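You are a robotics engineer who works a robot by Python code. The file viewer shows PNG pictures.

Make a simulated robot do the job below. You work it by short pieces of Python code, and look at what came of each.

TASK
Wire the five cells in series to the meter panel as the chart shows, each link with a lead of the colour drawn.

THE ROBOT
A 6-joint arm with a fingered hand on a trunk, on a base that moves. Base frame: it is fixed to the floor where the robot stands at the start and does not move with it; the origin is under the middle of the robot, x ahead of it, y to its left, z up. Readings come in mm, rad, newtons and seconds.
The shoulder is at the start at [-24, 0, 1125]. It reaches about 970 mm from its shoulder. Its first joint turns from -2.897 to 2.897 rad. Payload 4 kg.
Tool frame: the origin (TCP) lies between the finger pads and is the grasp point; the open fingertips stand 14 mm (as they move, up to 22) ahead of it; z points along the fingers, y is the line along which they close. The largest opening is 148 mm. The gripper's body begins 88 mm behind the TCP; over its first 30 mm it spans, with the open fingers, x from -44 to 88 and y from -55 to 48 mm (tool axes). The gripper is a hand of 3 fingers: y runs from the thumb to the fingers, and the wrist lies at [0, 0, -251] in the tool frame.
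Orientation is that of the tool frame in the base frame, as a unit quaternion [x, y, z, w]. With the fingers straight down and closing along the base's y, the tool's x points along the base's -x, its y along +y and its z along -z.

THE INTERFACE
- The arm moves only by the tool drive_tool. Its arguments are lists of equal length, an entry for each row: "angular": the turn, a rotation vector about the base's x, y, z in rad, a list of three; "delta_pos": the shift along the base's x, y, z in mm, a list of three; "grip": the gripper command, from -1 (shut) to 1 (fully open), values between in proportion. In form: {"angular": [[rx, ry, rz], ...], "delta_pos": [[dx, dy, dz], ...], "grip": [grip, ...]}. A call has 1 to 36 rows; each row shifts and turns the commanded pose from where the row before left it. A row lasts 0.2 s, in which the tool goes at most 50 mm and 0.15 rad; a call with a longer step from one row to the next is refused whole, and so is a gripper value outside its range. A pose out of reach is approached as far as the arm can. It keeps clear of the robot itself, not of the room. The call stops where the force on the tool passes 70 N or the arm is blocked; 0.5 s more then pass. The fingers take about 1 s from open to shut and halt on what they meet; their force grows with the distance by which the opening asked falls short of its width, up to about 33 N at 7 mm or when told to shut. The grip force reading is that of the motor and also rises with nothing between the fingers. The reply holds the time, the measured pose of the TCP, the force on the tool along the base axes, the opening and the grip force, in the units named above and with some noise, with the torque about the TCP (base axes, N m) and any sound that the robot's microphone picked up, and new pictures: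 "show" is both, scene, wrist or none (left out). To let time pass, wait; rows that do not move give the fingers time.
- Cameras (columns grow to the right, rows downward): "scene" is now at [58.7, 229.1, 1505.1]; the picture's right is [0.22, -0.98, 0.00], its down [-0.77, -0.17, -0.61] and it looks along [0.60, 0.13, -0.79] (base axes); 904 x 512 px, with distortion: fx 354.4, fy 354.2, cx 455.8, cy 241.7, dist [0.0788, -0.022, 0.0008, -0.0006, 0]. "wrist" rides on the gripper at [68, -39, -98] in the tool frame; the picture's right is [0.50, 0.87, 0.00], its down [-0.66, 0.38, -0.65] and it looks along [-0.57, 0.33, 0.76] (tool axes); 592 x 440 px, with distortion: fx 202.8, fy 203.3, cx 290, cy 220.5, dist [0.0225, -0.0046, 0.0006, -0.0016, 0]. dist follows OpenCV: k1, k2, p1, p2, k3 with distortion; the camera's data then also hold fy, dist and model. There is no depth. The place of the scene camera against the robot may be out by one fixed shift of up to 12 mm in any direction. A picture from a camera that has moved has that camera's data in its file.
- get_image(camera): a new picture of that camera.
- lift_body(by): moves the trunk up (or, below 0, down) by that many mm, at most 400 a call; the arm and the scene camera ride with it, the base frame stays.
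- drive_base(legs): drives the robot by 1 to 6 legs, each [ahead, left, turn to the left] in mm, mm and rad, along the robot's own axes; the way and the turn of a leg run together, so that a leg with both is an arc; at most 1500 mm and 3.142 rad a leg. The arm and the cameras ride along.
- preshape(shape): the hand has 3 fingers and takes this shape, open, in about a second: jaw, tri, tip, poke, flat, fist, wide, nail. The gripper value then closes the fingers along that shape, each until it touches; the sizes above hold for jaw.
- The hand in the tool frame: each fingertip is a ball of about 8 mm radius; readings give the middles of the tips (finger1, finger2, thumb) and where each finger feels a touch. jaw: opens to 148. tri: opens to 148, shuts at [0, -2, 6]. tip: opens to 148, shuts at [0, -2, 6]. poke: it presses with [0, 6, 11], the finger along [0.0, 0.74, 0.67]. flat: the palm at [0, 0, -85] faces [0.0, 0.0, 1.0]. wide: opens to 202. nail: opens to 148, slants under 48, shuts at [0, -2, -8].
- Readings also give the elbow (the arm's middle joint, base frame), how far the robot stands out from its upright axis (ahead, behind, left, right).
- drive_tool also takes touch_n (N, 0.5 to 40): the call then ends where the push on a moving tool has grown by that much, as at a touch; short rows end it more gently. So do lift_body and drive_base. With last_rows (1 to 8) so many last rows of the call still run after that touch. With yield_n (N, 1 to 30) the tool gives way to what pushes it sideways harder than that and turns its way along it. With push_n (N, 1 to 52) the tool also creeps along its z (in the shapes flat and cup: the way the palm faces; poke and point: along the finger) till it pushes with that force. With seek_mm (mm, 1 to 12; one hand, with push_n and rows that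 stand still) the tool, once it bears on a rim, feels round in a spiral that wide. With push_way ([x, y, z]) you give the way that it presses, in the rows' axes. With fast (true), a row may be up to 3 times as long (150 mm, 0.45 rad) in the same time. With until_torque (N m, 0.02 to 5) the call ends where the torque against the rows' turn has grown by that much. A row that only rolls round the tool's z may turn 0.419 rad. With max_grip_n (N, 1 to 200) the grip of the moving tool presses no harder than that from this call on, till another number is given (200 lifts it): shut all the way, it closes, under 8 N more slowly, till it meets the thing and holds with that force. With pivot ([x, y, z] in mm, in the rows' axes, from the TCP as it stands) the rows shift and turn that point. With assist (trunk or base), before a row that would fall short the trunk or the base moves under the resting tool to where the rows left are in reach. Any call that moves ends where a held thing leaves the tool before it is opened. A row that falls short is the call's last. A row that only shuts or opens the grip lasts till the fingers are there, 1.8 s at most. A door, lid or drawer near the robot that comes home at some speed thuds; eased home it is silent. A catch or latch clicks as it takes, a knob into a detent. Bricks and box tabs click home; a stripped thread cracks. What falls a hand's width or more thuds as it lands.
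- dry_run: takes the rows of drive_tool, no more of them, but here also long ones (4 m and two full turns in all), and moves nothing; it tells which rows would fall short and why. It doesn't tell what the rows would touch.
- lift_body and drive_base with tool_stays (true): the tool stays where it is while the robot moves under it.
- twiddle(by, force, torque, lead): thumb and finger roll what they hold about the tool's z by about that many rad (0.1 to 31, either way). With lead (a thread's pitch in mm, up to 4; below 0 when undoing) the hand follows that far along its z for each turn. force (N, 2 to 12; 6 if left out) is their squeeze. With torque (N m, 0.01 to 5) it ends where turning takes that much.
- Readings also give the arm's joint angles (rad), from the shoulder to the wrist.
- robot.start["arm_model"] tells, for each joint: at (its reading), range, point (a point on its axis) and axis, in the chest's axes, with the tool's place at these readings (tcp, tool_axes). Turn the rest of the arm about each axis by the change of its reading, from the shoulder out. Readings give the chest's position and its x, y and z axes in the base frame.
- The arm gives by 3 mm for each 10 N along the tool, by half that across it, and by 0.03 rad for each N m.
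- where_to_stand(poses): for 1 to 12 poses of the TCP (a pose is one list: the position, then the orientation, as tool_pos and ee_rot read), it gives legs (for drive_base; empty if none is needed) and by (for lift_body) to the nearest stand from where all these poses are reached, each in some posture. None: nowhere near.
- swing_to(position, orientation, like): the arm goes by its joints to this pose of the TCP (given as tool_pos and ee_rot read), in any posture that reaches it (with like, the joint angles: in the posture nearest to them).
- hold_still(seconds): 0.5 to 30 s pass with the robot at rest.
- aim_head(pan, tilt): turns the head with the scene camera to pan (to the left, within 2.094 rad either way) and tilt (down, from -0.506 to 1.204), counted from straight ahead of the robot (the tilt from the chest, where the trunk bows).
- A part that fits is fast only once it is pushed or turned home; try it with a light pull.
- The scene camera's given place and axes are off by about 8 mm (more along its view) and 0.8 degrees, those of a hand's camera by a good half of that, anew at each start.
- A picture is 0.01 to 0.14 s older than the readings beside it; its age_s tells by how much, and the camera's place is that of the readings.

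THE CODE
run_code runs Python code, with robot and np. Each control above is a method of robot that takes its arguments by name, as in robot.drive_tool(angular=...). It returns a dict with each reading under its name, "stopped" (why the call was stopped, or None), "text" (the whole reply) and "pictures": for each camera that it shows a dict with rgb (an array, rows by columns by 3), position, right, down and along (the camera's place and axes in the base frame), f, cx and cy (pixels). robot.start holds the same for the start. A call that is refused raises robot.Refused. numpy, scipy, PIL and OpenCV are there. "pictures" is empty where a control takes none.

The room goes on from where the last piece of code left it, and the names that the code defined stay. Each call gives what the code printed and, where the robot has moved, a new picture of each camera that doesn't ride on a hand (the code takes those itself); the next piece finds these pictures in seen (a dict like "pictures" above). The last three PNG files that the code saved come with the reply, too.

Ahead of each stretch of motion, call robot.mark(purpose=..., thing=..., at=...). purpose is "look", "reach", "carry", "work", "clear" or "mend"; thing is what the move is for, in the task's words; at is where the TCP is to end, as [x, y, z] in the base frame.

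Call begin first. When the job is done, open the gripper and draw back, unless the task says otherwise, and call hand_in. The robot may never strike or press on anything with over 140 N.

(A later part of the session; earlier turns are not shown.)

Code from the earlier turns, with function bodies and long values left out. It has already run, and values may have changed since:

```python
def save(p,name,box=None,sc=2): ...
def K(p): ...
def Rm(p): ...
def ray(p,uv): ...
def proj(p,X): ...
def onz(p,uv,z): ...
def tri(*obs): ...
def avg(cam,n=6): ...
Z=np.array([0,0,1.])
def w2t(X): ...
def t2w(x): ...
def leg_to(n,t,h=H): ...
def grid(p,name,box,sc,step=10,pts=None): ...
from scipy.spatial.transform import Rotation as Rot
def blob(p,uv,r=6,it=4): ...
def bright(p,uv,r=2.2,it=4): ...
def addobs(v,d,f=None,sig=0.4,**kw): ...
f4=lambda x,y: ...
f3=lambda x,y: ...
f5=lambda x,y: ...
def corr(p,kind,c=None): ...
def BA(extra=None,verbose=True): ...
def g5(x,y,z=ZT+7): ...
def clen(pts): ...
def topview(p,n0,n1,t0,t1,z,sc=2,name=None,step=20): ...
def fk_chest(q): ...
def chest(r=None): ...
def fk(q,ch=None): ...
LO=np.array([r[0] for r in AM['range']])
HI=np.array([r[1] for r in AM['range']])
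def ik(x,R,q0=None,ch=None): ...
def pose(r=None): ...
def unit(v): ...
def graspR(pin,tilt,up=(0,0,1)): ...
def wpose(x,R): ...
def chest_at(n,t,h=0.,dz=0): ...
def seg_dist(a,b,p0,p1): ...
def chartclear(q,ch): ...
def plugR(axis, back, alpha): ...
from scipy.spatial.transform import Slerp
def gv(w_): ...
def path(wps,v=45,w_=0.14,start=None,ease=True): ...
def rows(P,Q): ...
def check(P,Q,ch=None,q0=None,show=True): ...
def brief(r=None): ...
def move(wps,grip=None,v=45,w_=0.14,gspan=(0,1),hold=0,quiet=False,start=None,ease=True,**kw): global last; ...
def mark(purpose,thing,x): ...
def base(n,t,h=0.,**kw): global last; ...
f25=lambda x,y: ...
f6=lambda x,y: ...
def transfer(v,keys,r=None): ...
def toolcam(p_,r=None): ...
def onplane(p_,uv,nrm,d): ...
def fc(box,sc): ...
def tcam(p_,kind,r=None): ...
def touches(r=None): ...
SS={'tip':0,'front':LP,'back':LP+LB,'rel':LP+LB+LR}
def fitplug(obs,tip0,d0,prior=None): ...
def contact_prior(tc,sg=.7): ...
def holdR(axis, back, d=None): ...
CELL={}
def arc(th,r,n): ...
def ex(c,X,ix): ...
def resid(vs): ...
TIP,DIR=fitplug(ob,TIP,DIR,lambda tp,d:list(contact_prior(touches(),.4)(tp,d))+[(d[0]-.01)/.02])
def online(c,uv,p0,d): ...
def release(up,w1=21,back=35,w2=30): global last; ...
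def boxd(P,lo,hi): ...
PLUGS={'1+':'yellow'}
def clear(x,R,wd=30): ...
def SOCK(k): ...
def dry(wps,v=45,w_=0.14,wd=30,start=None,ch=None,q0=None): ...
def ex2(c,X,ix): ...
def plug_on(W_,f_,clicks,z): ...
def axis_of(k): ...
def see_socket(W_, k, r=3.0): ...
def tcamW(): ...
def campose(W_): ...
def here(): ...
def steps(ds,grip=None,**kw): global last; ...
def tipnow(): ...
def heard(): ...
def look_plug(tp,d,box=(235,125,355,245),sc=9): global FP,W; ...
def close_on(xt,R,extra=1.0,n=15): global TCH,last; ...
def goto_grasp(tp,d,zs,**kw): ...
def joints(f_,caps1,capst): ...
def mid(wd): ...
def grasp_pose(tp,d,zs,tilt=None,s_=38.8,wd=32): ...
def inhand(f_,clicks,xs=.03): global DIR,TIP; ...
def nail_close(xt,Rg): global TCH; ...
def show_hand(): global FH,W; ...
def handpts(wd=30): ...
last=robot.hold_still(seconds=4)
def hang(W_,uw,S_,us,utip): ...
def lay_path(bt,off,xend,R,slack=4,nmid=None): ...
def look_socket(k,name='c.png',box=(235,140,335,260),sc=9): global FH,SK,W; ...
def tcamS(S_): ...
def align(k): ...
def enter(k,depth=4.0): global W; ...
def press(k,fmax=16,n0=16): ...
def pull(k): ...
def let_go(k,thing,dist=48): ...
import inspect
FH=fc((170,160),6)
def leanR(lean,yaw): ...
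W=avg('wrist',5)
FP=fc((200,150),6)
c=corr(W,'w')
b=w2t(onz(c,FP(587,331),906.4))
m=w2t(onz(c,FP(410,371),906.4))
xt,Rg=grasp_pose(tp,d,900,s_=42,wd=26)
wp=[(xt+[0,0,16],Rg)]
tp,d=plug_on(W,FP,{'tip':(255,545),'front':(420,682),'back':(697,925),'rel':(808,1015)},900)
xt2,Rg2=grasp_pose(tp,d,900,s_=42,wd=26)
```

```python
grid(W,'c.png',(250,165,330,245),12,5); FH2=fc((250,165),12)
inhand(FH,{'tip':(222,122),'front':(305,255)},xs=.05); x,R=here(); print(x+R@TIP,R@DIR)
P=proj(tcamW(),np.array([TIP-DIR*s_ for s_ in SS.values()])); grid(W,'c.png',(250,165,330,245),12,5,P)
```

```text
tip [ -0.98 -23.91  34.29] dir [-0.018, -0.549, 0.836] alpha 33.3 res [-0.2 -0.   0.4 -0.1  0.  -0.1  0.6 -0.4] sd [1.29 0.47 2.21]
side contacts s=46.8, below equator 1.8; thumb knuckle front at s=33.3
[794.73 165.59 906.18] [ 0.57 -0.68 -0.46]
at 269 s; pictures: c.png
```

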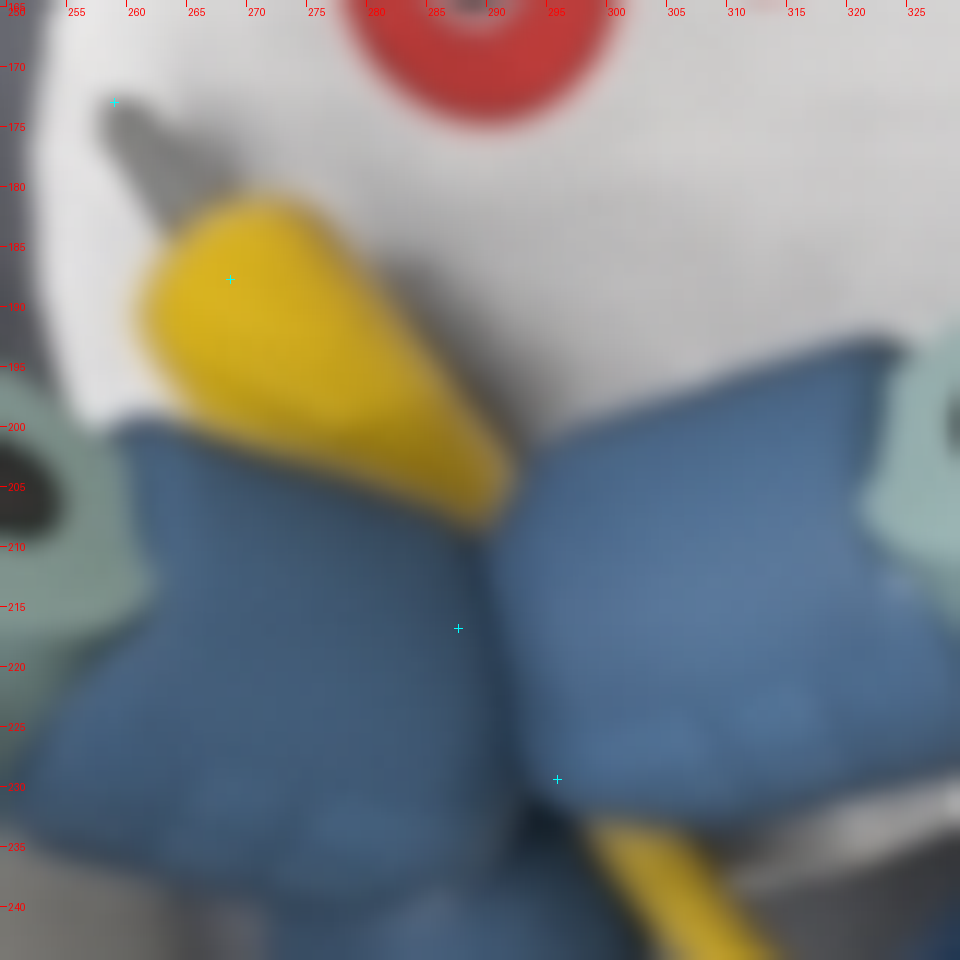

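```python
x0,R0=here()
Ri=holdR((0,0,-1),(0,-1,0)); xpre=CELL['3-']+[0,1.5,14]-Ri@TIP
Rh=Slerp([0,1],Rot.from_matrix([R0,Ri]))([.3,.85]).as_matrix()
wp=[((780,215,962),Rh[0]),(xpre+[2,-18,18],Rh[1]),(xpre,Ri)]
o=dry(wp,v=30,wd=6)
P,Q=path(wp,30); print('tip z',np.round((P+Q.apply(TIP))[:,2]))
mark('carry','yellow lead, second plug to cell 3 minus',xpre)
move(wp,v=30)
if all(touches()[:2]): TCH=[touches()]
look_socket('3-')
```

```text
rows 11 ikerr 0.0 maxdq 0.27 chart fore/hand 88 57 q min [0.0, 0.59, 1.25, -0.85, 0.54, -2.06] max [0.19, 0.77, 1.69, 0.65, 1.19, -1.55] end [0.19, 0.77, 1.26, 0.65, 1.19, -2.04]
{'panel': (59, 7, 10), 'chart': (23, 15, 9), 'table': (121, 5, 0), 'lids': (20, 5, 0), 'plugs': (61, 0, 11)}
every row is in reach
tip z [906. 911. 923. 931. 933. 934. 934. 934. 933. 933. 921. 914.]
t=271.4 x [774.97 313.84 954.9 ] z [0.001, 0.545, -0.838] y [0.028, 0.838, 0.545] F [-0.86  0.52  0.  ] w 0.0 gf 20.5 tips [[7.7, 2.0, -8.3], [-7.3, 1.9, -7.4], [0.3, -5.3, -9.4]] stop None
  | touch: [[3.4, 2.0, -2.2], [-3.2, 1.1, -2.6], [-1.1, -1.0, -2.5]]
  | joints allow a turn about the tool's z of: [5.061, -0.873]
  | stops so far: 1
socket [775.2 312.9 900. ] off [0.7 2.1 0. ] tip [774.99 312.5  913.12] dir [ 0. -0. -1.]
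pred [[221.0, 302.0], [308.0, 434.0], [479.0, 696.0], [553.0, 809.0]]
at 271 s; pictures: scene, c.png
```

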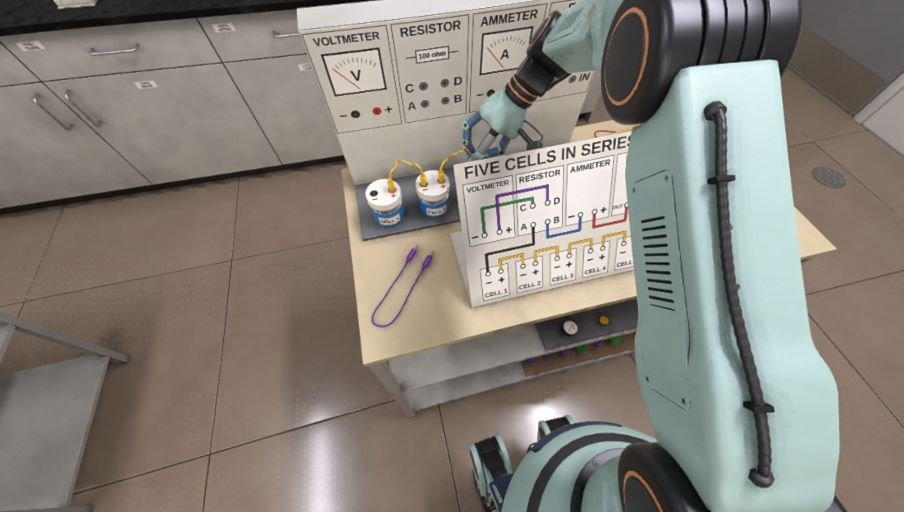

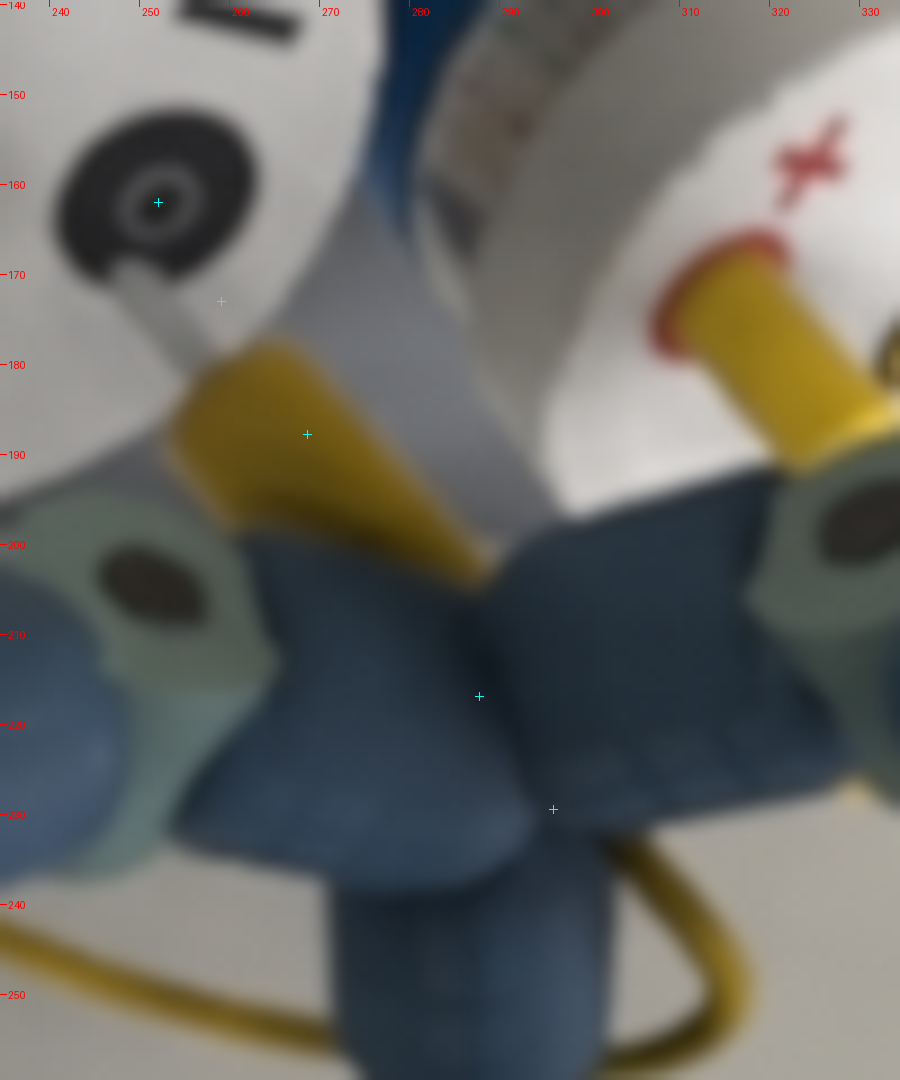

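```python
def fit2(f_,clicks,m,s0=None,ss=1.5,sm=1.2):
    global TIP,DIR
    TW=tcamW(); sg={'tip':.5,'front':.8,'back':.8,'rel':.8}; m=np.array(m,float)
    def pr(tp,d):
        s_=(tp-m)@d; e=tp-d*s_-m; return list(e/sm)+([(s_-s0)/ss] if s0 else [])
    TIP,DIR=fitplug([(TW,k,f_(*a),sg[k]) for k,a in clicks.items()],TIP,DIR,pr); print('s',(TIP-m)@DIR)
x,R=here()
for s0 in (None,48,50,52):
    fit2(FH,{'tip':(118,263),'front':(228,398)},(0,2.2,-1.8),s0,.5); print(x+R@TIP,R@DIR)
print(SK, w2t(W['along']))
```

```text
tip [ -1.9  -32.14  34.03] dir [-0.031, -0.688, 0.725] alpha 43.5 res [-0.2  0.2  0.4 -0.3 -0.  -0.3 -0.2 -0.2] sd [1.42 0.39 2.45]
s 49.66710078632748
[775.69 305.45 908.82] [ 0.01 -0.18 -0.98]
tip [ -0.62 -32.35  31.75] dir [-0.01, -0.709, 0.706] alpha 45.1 res [-0.4 -0.1  0.9  0.3  0.  -0.1 -0.4 -0.4  0.3] sd [0.57 0.33 0.81]
s 48.15840747248004
[774.41 304.05 910.63] [-0.01 -0.21 -0.98]
tip [ -2.15 -32.1   34.48] dir [-0.035, -0.684, 0.729] alpha 43.2 res [-0.1  0.2  0.3 -0.5 -0.  -0.3 -0.1 -0.1 -0.1] sd [0.55 0.33 0.76]
s 49.97267949315905
[775.95 305.72 908.46] [ 0.02 -0.17 -0.98]
tip [ -3.64 -31.86  37.11] dir [-0.058, -0.66, 0.749] alpha 41.5 res [ 0.1  0.5 -0.3 -1.2 -0.  -0.5  0.1  0.1 -0.3] sd [0.53 0.34 0.72]
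s 51.833200266242514
[777.43 307.33 906.37] [ 0.04 -0.14 -0.99]
[775.2 312.9 900. ] [ 0.57  0.68 -0.46]
at 271 s; pictures: none, as the robot has not moved
```

```python
fit2(FH,{'tip':(118,263),'front':(228,398)},(0,2.2,-1.8),49.5,.7)
def align(k,h=3.5,**kw):
    x,R=here(); ax=axis_of(k); dv=R@DIR; rv=np.cross(dv,-ax); ang=np.arcsin(np.linalg.norm(rv)); R2=Rot.from_rotvec(unit(rv)*ang).as_matrix()@R if ang>.025 else R
    print('tilt %.1f'%np.degrees(ang)); move([(SK+ax*h-R2@TIP,R2)],v=4,w_=.06,start=(x,R),quiet=True,ease=False,**kw)
mark('work','yellow plug into cell 3 minus',SK-[0,0,15]-R@TIP)
align('3-',4.5,max_grip_n=9); brief()
W=avg('wrist',3); x,R=campose(W); FH=fc((225,150),12)
P=proj(tcamW(),np.array([TIP-DIR*s_ for s_ in SS.values()])); print('pred',np.round((P+.5-(225,150))*12).tolist(),x+R@TIP)
grid(W,'c.png',(225,150,305,230),12,10,np.r_[proj(corr(W,'w'),t2w(SK)),P])
```

```text
tip [ -1.78 -32.16  33.82] dir [-0.029, -0.69, 0.724] alpha 43.7 res [-0.2  0.1  0.5 -0.3 -0.  -0.3 -0.2 -0.2  0. ] sd [0.66 0.34 1.  ]
s 49.52573220755847
tilt 10.5
t=272.6 x [775.39 313.58 951.2 ] z [-0.007, 0.687, -0.726] y [0.042, 0.726, 0.687] F [-0.51  0.31 -0.3 ] w 0.0 gf 9.0 tips [[8.3, 1.7, -7.4], [-7.9, 3.4, -6.7], [0.4, -4.5, -7.4]] stop None
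  | touch: [[2.9, 1.7, -1.4], [-2.7, 0.5, -1.8], -]
  | joints allow a turn about the tool's z of: [5.061, -0.873]
  | stops so far: 1
pred [[276.0, 231.0], [428.0, 408.0], [717.0, 743.0], [837.0, 882.0]] [775.15 312.4  904.79]
at 273 s; pictures: scene, c.png
```

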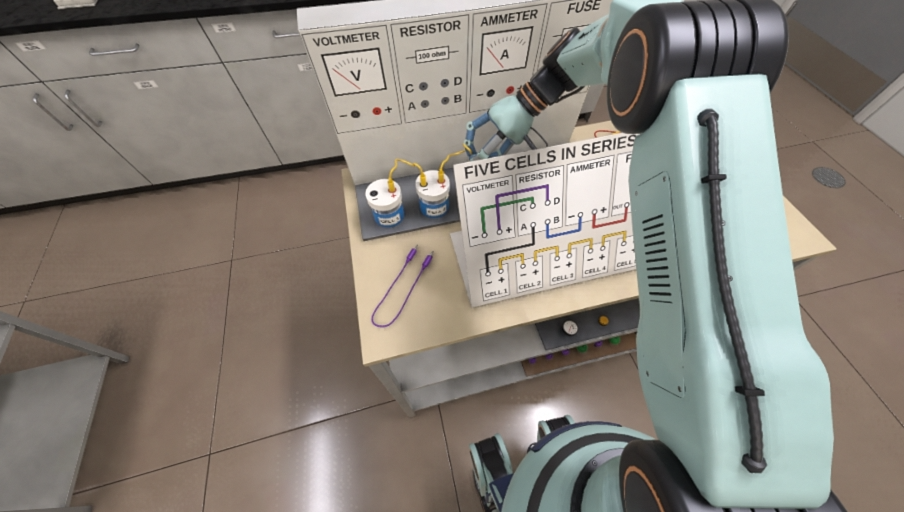

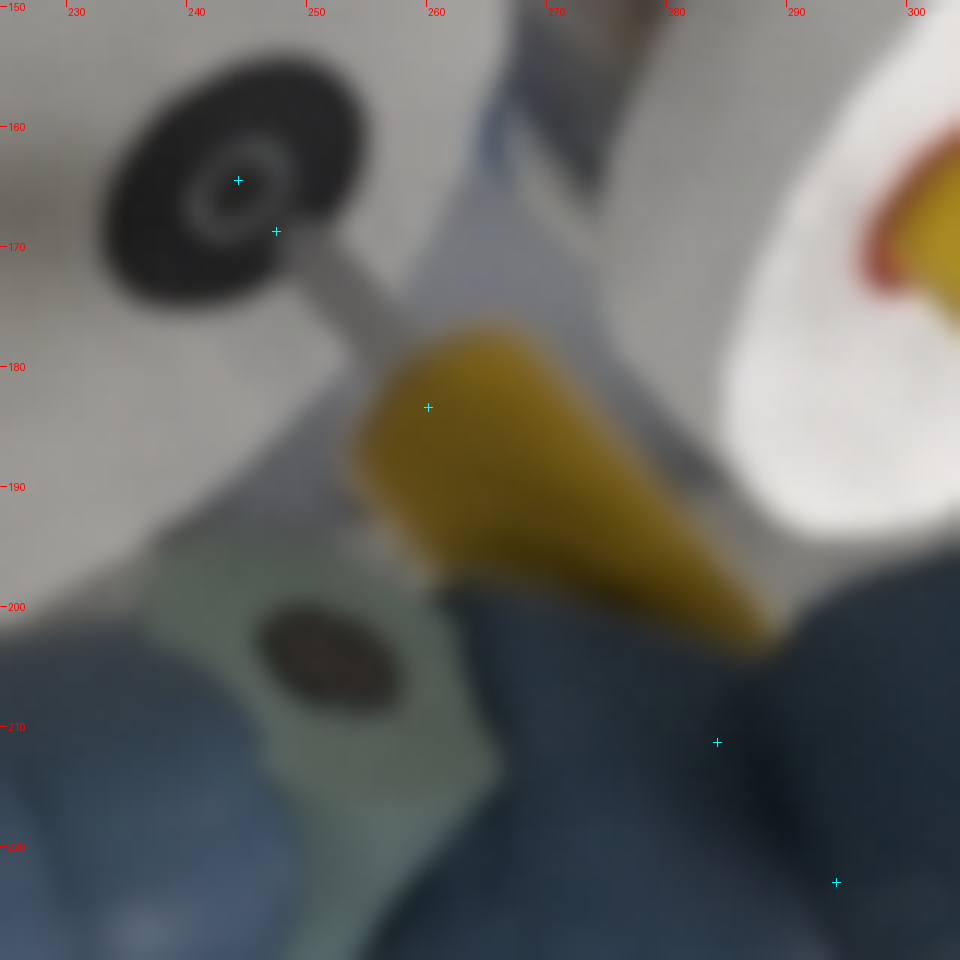

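```python
SK=see_socket(W,'3-'); fit2(FH,{'tip':(291,227),'front':(440,403)},(0,1.6,-1.4),49.5,.7)
def feel(k,depth=5.0,**kw):
    global W,FH
    ax=axis_of(k); e=SK-tipnow(); h=-(e@ax); lat=e+h*ax; print('lat',lat,'h %.1f'%h)
    n=int(np.ceil((h+depth)/1.2)); steps([(lat if i==0 and np.linalg.norm(lat)>.5 else 0)-ax*(h+depth)/n for i in range(n)],touch_n=2.5,**kw)
    e=tipnow()-SK; print('tip-socket',e,'F',w2t(last['force']),last['stopped'] and 'touch',touches())
    W=avg('wrist',3); FH=fc((225,150),11); grid(W,'c.png',(225,150,315,240),11,10)
feel('3-')
```

```text
tip [ -1.91 -31.41  35.29] dir [-0.037, -0.67, 0.741] alpha 42.2 res [ 0.1  0.1 -0.2 -0.3  0.  -0.1  0.1  0.1 -0.2] sd [0.64 0.34 0.97]
s 49.39259555802235
lat [ 0.4  -0.84  0.  ] h 4.2
tip-socket [-0.24 -0.6  -5.8 ] F [-0.02  0.36 -1.2 ] touch [[3.1, 1.8, -1.6], [-3.3, 0.8, -1.8], None]
at 275 s; pictures: scene, c.png
```

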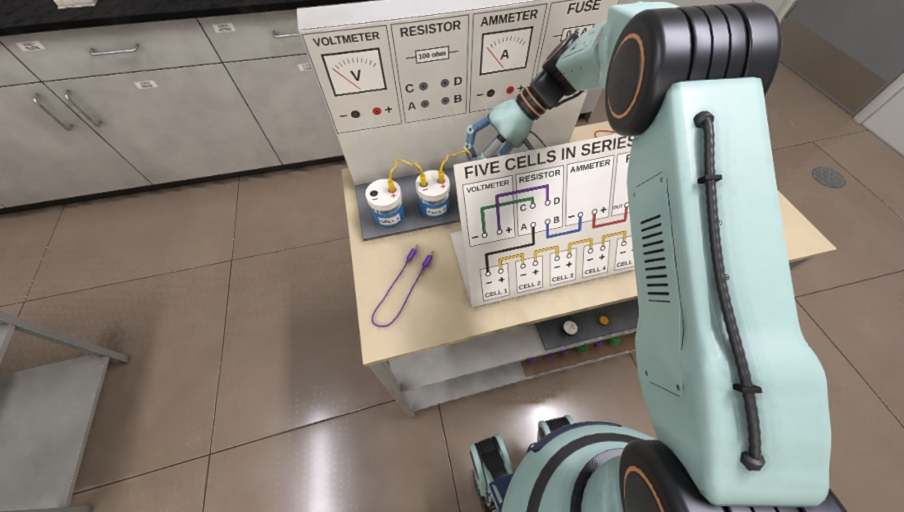

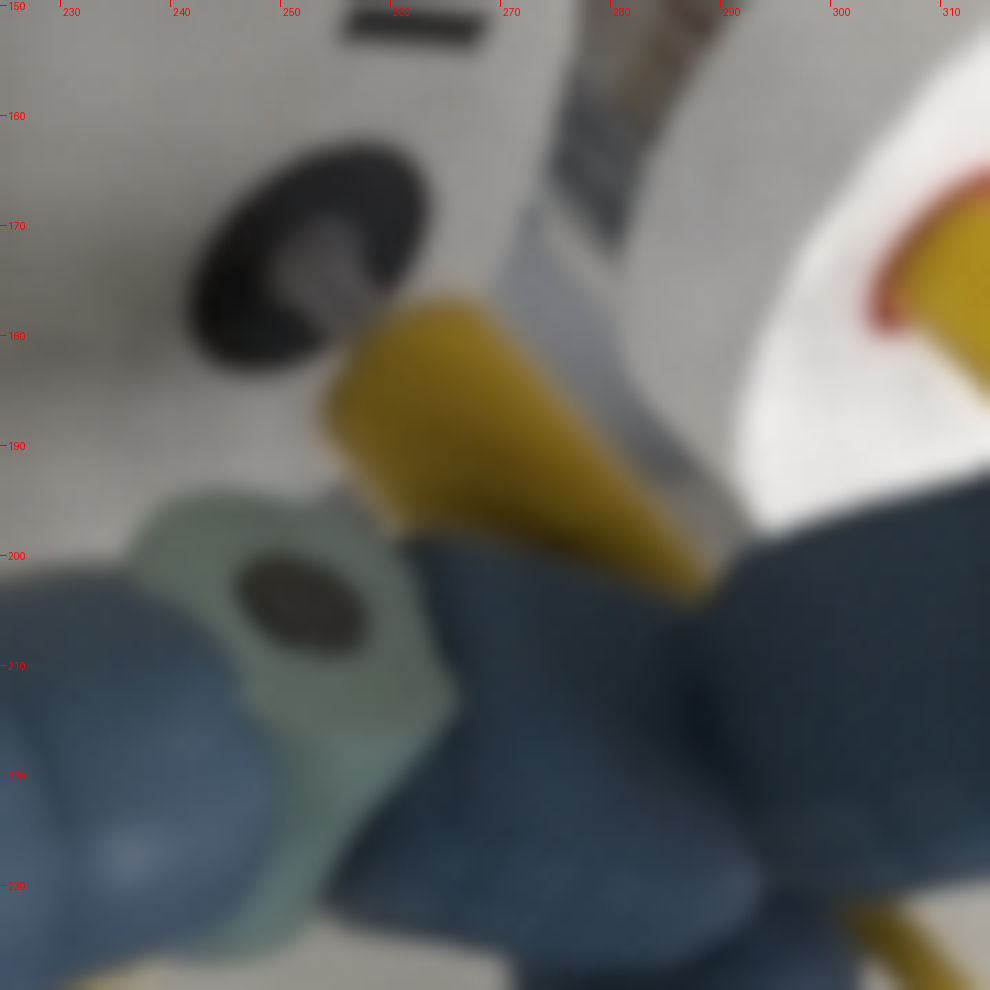

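```python
def press(k,fmax=16,g=200):
    ax=axis_of(k); sn=[]
    for it in range(6):
        dep=-((tipnow()-SK)@ax); todo=(15.5-dep+5) if it==0 else 2.5; n=int(np.ceil(todo/2))
        steps([-ax*todo/n]*n+[0*ax],touch_n=fmax if it==0 else 10,max_grip_n=g); sn+=heard(); F=w2t(last['force'])
        print('depth %.1f'%-((tipnow()-SK)@ax),'F',F,last['stopped'] and 'touch',heard(),touches())
        if sn or F@ax>24 or not all(touches()[:2]): break
    return bool(sn)
ok=press('3-',g=18); print(ok)
W=avg('wrist',3); grid(W,'c.png',(225,150,335,260),9,10)
```

```text
depth 17.1 F [-1.47  0.07  7.2 ] None ['heard: snap'] [[3.6, 2.7, -0.8], [-2.0, 2.0, -0.6], None]
True
at 277 s; pictures: scene, c.png
```

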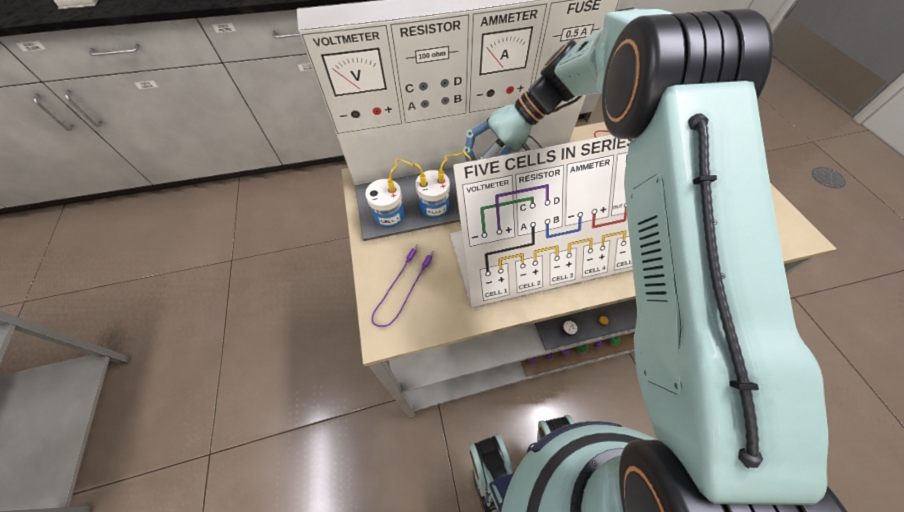

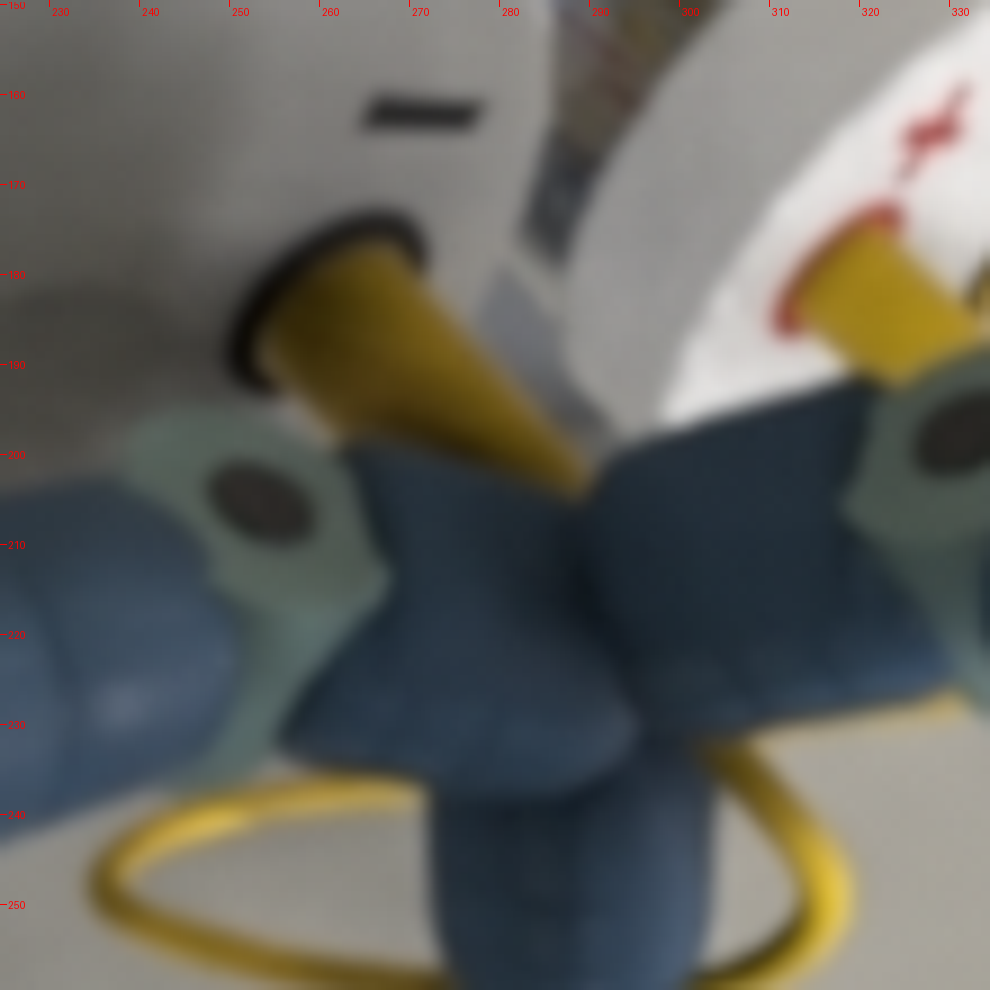

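```python
mark('work','light pull on the yellow plug in cell 3 minus',here()[0]+[0,0,3])
print(pull('3-')); PLUGS['3-']='yellow'; print(PLUGS)
def let_go(k,thing,dist=48):
    x,R=pose(); ax=axis_of(k); dv=unit(ax-2*R[:,2]); x1=x+dv*dist; mark('clear',thing,x1)
    steps([0*ax,0*ax],grip=[gv(20),gv(26)]); return [(x+dv*18,R),(x1,R)]
w0=let_go('3-','yellow lead in cell 3 minus',55); dry(w0,wd=26); move(w0,v=30)
W=avg('wrist',3); save(W,'w.png',None,2)
S=avg('scene',4); save(S,'s.png',(340,80,860,320),2.5)
```

```text
pull 3.1 N, moved 1.2 []
True
{'1+': 'yellow', '2-': 'yellow', '2+': 'yellow', '3-': 'yellow'}
rows 2 ikerr 0.0 maxdq 0.05 chart fore/hand 113 114 q min [0.24, 0.83, 1.16, 0.77, 1.28, -2.16] max [0.28, 0.88, 1.2, 0.8, 1.38, -2.11] end [0.28, 0.83, 1.16, 0.77, 1.38, -2.11]
{'panel': (50, 7, 0), 'chart': (27, 15, 2), 'table': (106, 11, 0), 'lids': (6, 11, 0), 'plugs': (4, 10, 0)}
every row is in reach
t=280.2 x [775.51 287.32 980.8 ] z [-0.005, 0.688, -0.726] y [0.039, 0.725, 0.688] F [1.48 0.51 0.7 ] w 25.1 gf 0.0 tips [[17.4, 11.3, -8.7], [-18.6, 10.1, -8.2], [-0.3, -21.0, -7.7]] stop None
  | joints allow a turn about the tool's z of: [5.061, -0.873]
  | stops so far: 1
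at 280 s; pictures: scene, w.png, s.png
```

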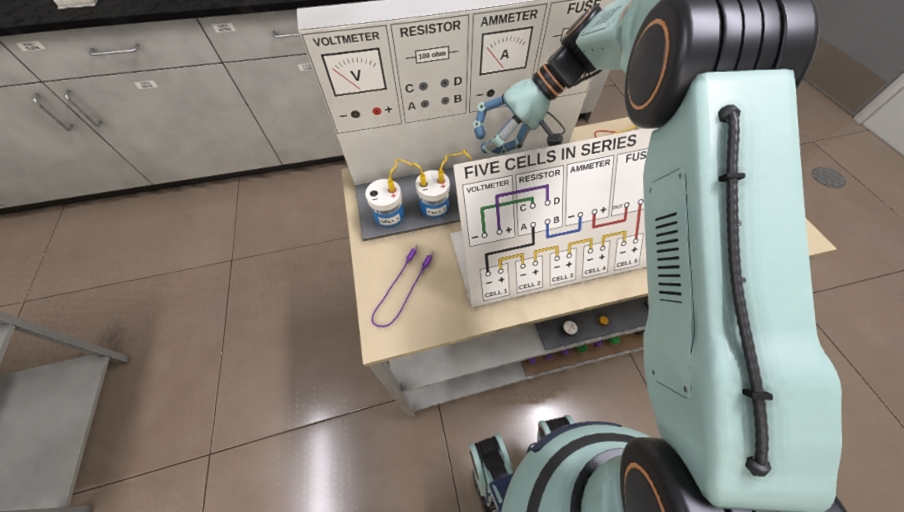

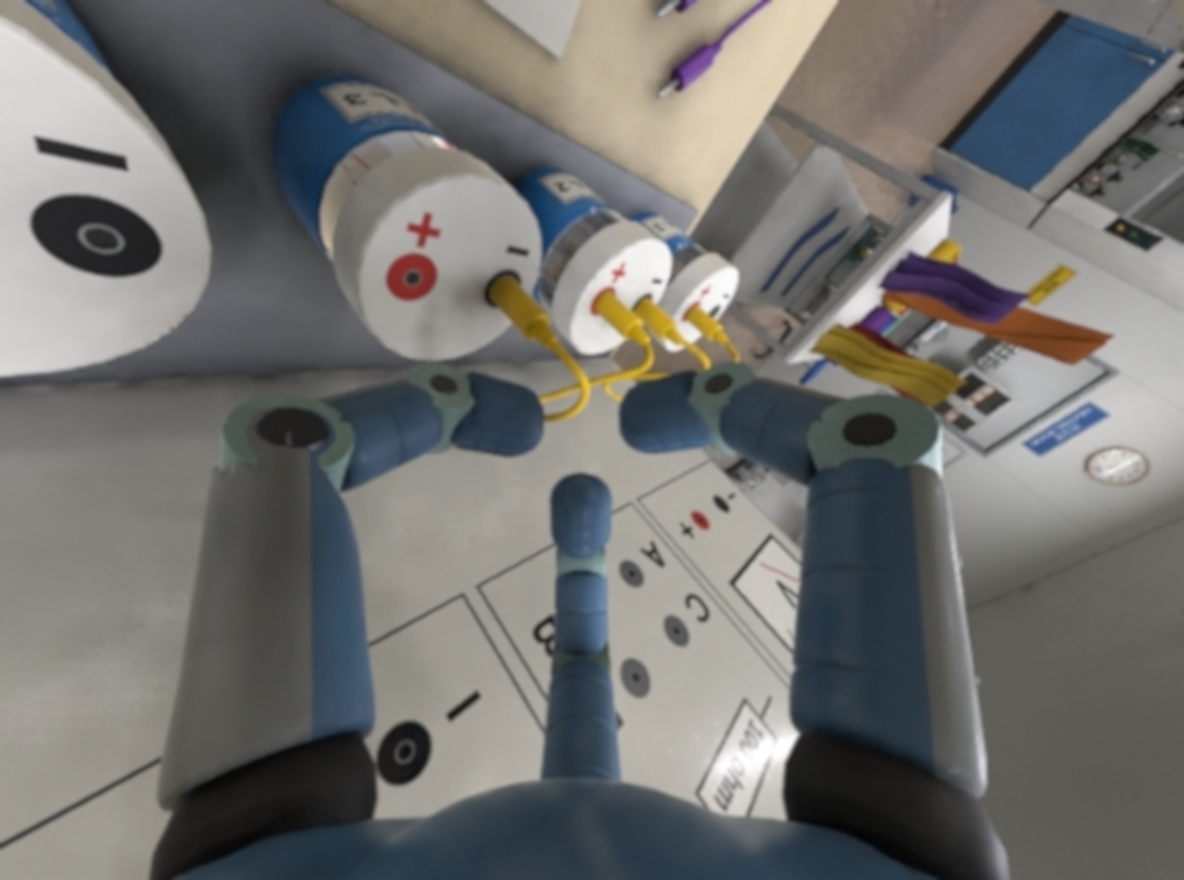

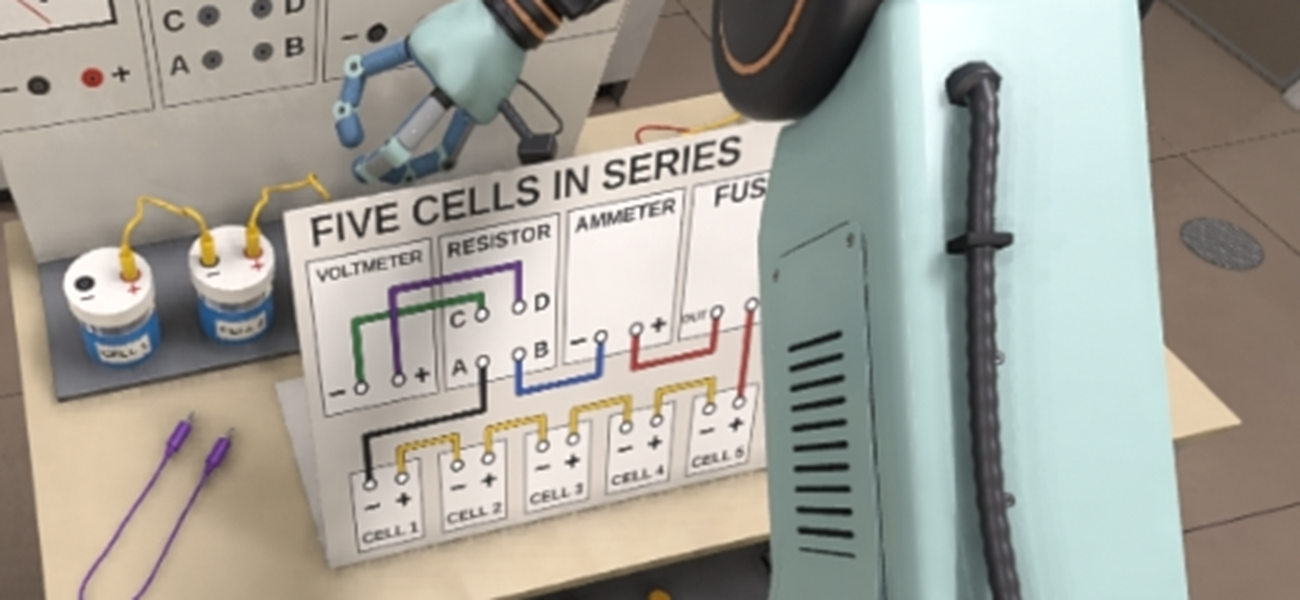

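```python
x,R=here(); Rs=leanR(-5,0); Rh=Slerp([0,1],Rot.from_matrix([R,Rs]))([.35]).as_matrix()
wp=[((785,262,1060),Rh[0]),((715,235,1135),Rs)]
o=dry(wp,wd=26)
```

```text
rows 8 ikerr 0.0 maxdq 0.14 chart fore/hand 148 113 q min [0.11, 0.31, 1.15, 0.03, 1.2, -2.12] max [0.28, 0.83, 1.42, 0.78, 1.37, -1.17] end [0.11, 0.31, 1.42, 0.03, 1.2, -1.17]
{'panel': (42, 7, 3), 'chart': (19, 15, 1), 'table': (155, 11, 0), 'lids': (55, 11, 0), 'plugs': (46, 10, 0)}
every row is in reach
at 280 s; pictures: scene
```

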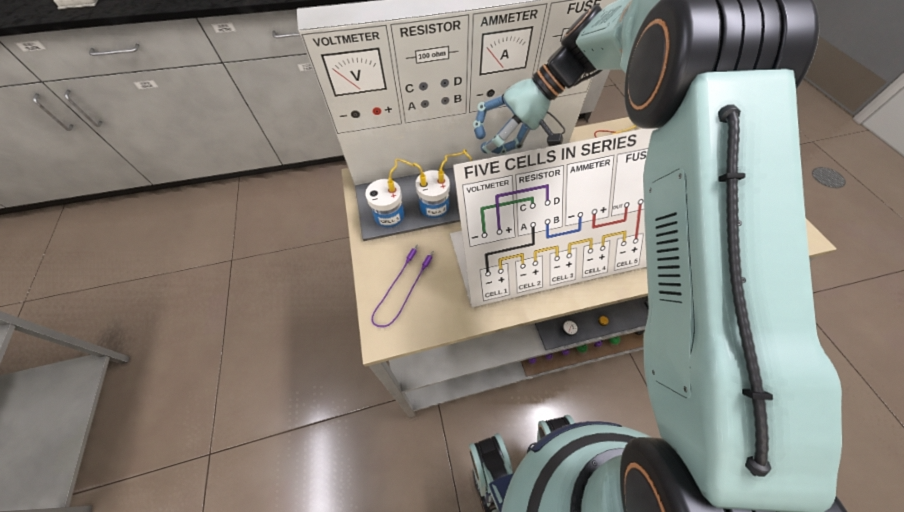

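```python
mark('reach','third yellow lead',(630,-170,1020))
move(wp)
base(181,-90)
move([((640,-175,1020),Rs)])
W=avg('wrist',5); S=avg('scene',5); save(W,'w.png',None,2)
topview(corr(W,'w'),480,800,-400,-40,803,2.8,'t.png')
topview(corr(S,'s'),460,970,-430,0,803,2,'u.png')
```

```text
t=282.1 x [ 715.35  233.74 1134.  ] z [0.09, -0.0, -0.996] y [0.5, 0.865, 0.045] F [-0.53  0.09  0.1 ] w 25.1 gf 0.0 tips [[17.4, 11.3, -8.7], [-18.6, 10.1, -8.2], [-0.3, -21.0, -7.7]] stop None
  | joints allow a turn about the tool's z of: [4.189, -1.745]
  | stops so far: 1
t=285.8 x [ 712.83 -144.92 1133.5 ] z [0.088, 0.004, -0.996] y [0.495, 0.867, 0.047] F [-0.45 -0.55  0.2 ] w 25.1 gf 0.1 tips [[17.4, 11.3, -8.7], [-18.6, 10.1, -8.2], [-0.3, -21.0, -7.7]] stop None
  | stops so far: 1
base [177.95 -87.43   0.  ] 0.006 [601.0, 278.0, 346.0, 260.0]
t=287.3 x [ 641.04 -172.53 1019.6 ] z [0.089, 0.001, -0.996] y [0.494, 0.869, 0.045] F [ 0.02 -0.36  0.5 ] w 25.1 gf 0.0 tips [[17.4, 11.3, -8.7], [-18.6, 10.1, -8.2], [-0.3, -21.0, -7.7]] stop None
  | joints allow a turn about the tool's z of: [4.189, -1.745]
  | stops so far: 1
at 287 s; pictures: scene, w.png, t.png, u.png
```

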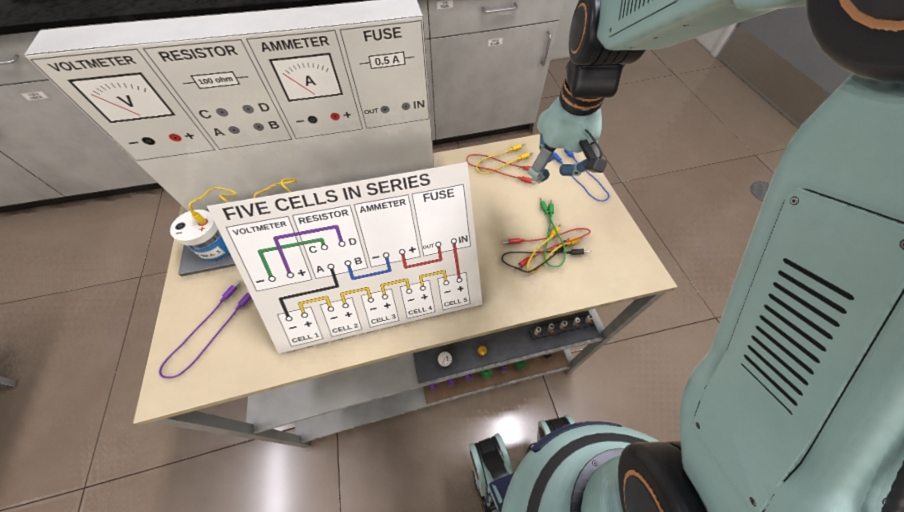

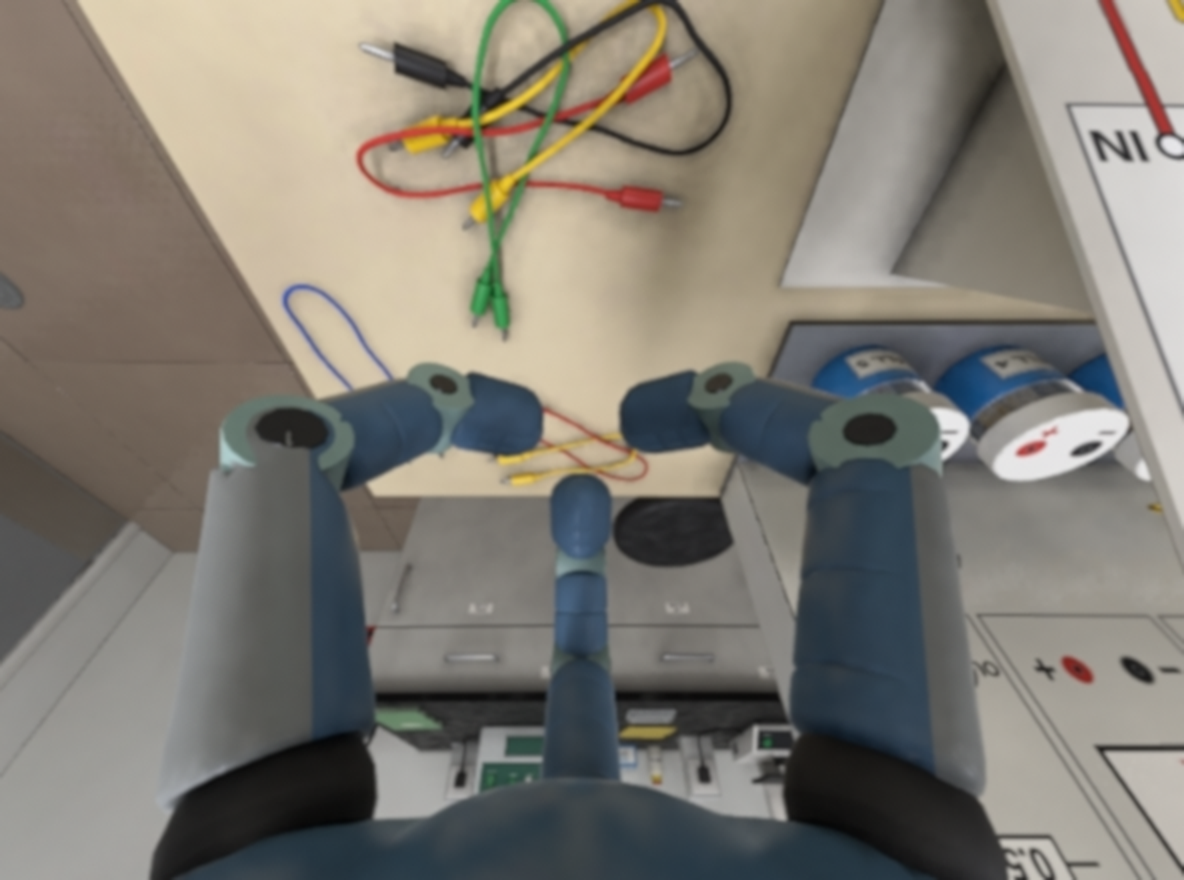

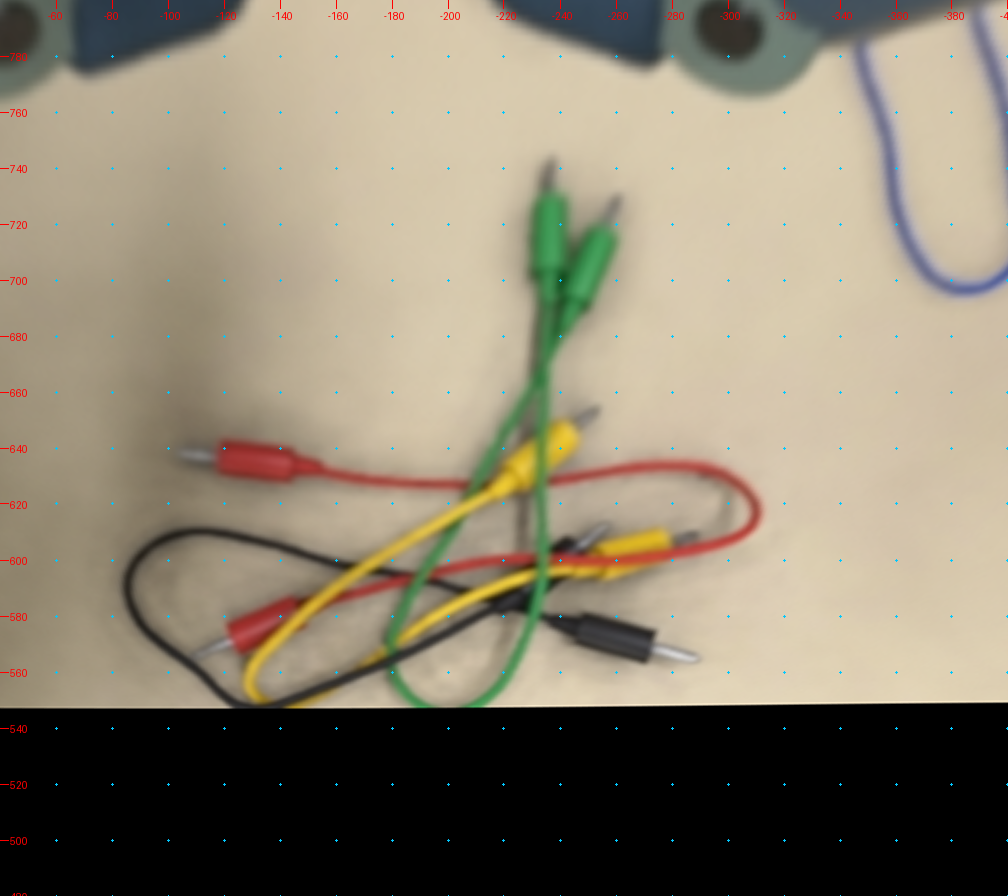

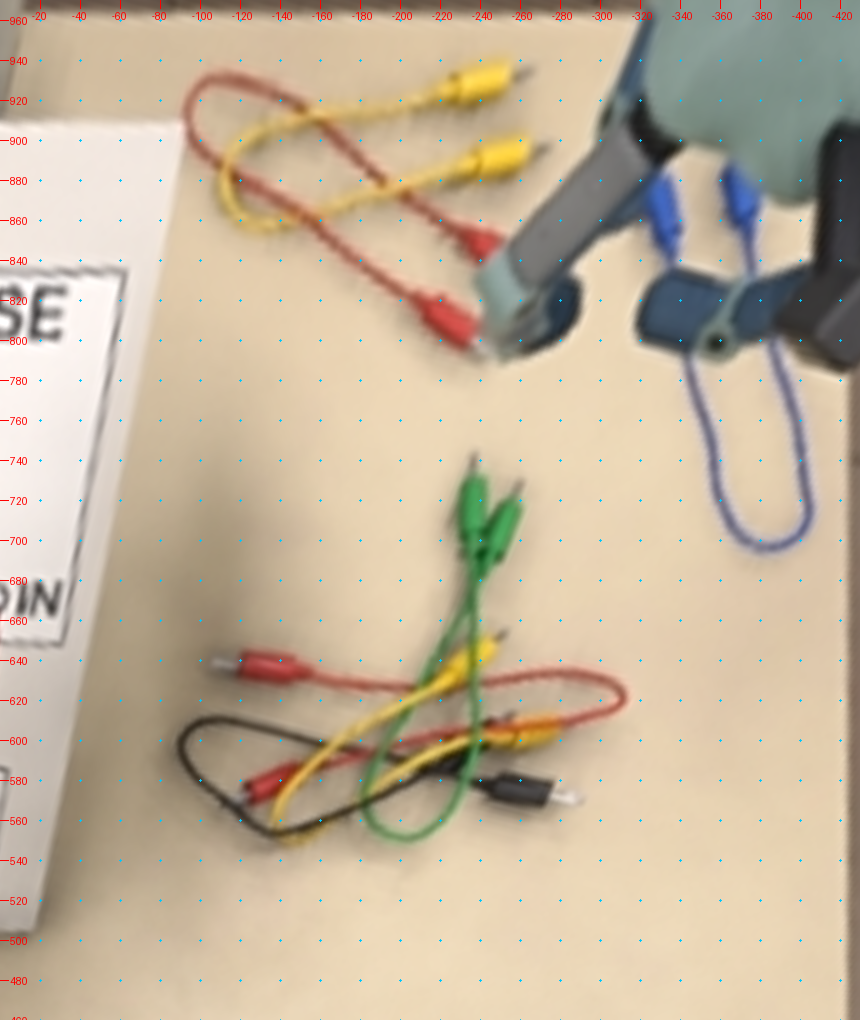

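```python
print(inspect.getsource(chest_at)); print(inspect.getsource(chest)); print(LO,HI); print(last['text'])
S=avg('scene',12); topview(corr(S,'s'),780,965,-300,-70,803,4.5,'u.png')
W=avg('wrist',10); grid(W,'c.png',(235,195,335,255),10,10)
```

```text
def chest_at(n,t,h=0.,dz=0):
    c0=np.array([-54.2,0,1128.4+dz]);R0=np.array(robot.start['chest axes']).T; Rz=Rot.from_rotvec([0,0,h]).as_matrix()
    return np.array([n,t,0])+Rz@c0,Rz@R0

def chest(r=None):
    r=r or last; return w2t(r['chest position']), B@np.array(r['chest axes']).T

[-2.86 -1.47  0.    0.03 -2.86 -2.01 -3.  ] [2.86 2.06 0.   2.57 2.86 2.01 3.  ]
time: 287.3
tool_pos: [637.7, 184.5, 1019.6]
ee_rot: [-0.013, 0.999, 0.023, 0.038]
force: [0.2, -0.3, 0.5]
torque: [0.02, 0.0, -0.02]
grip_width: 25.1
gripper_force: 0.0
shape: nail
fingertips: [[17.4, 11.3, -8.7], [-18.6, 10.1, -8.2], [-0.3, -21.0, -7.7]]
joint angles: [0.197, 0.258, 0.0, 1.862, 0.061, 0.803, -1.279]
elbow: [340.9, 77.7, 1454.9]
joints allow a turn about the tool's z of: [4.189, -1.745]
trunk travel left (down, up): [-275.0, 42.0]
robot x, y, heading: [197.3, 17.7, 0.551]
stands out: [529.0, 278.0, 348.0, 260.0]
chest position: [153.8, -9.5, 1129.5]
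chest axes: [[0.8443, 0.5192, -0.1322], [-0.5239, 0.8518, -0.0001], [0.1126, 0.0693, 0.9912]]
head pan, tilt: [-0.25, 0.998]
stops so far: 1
at 287 s; pictures: u.png, c.png
```

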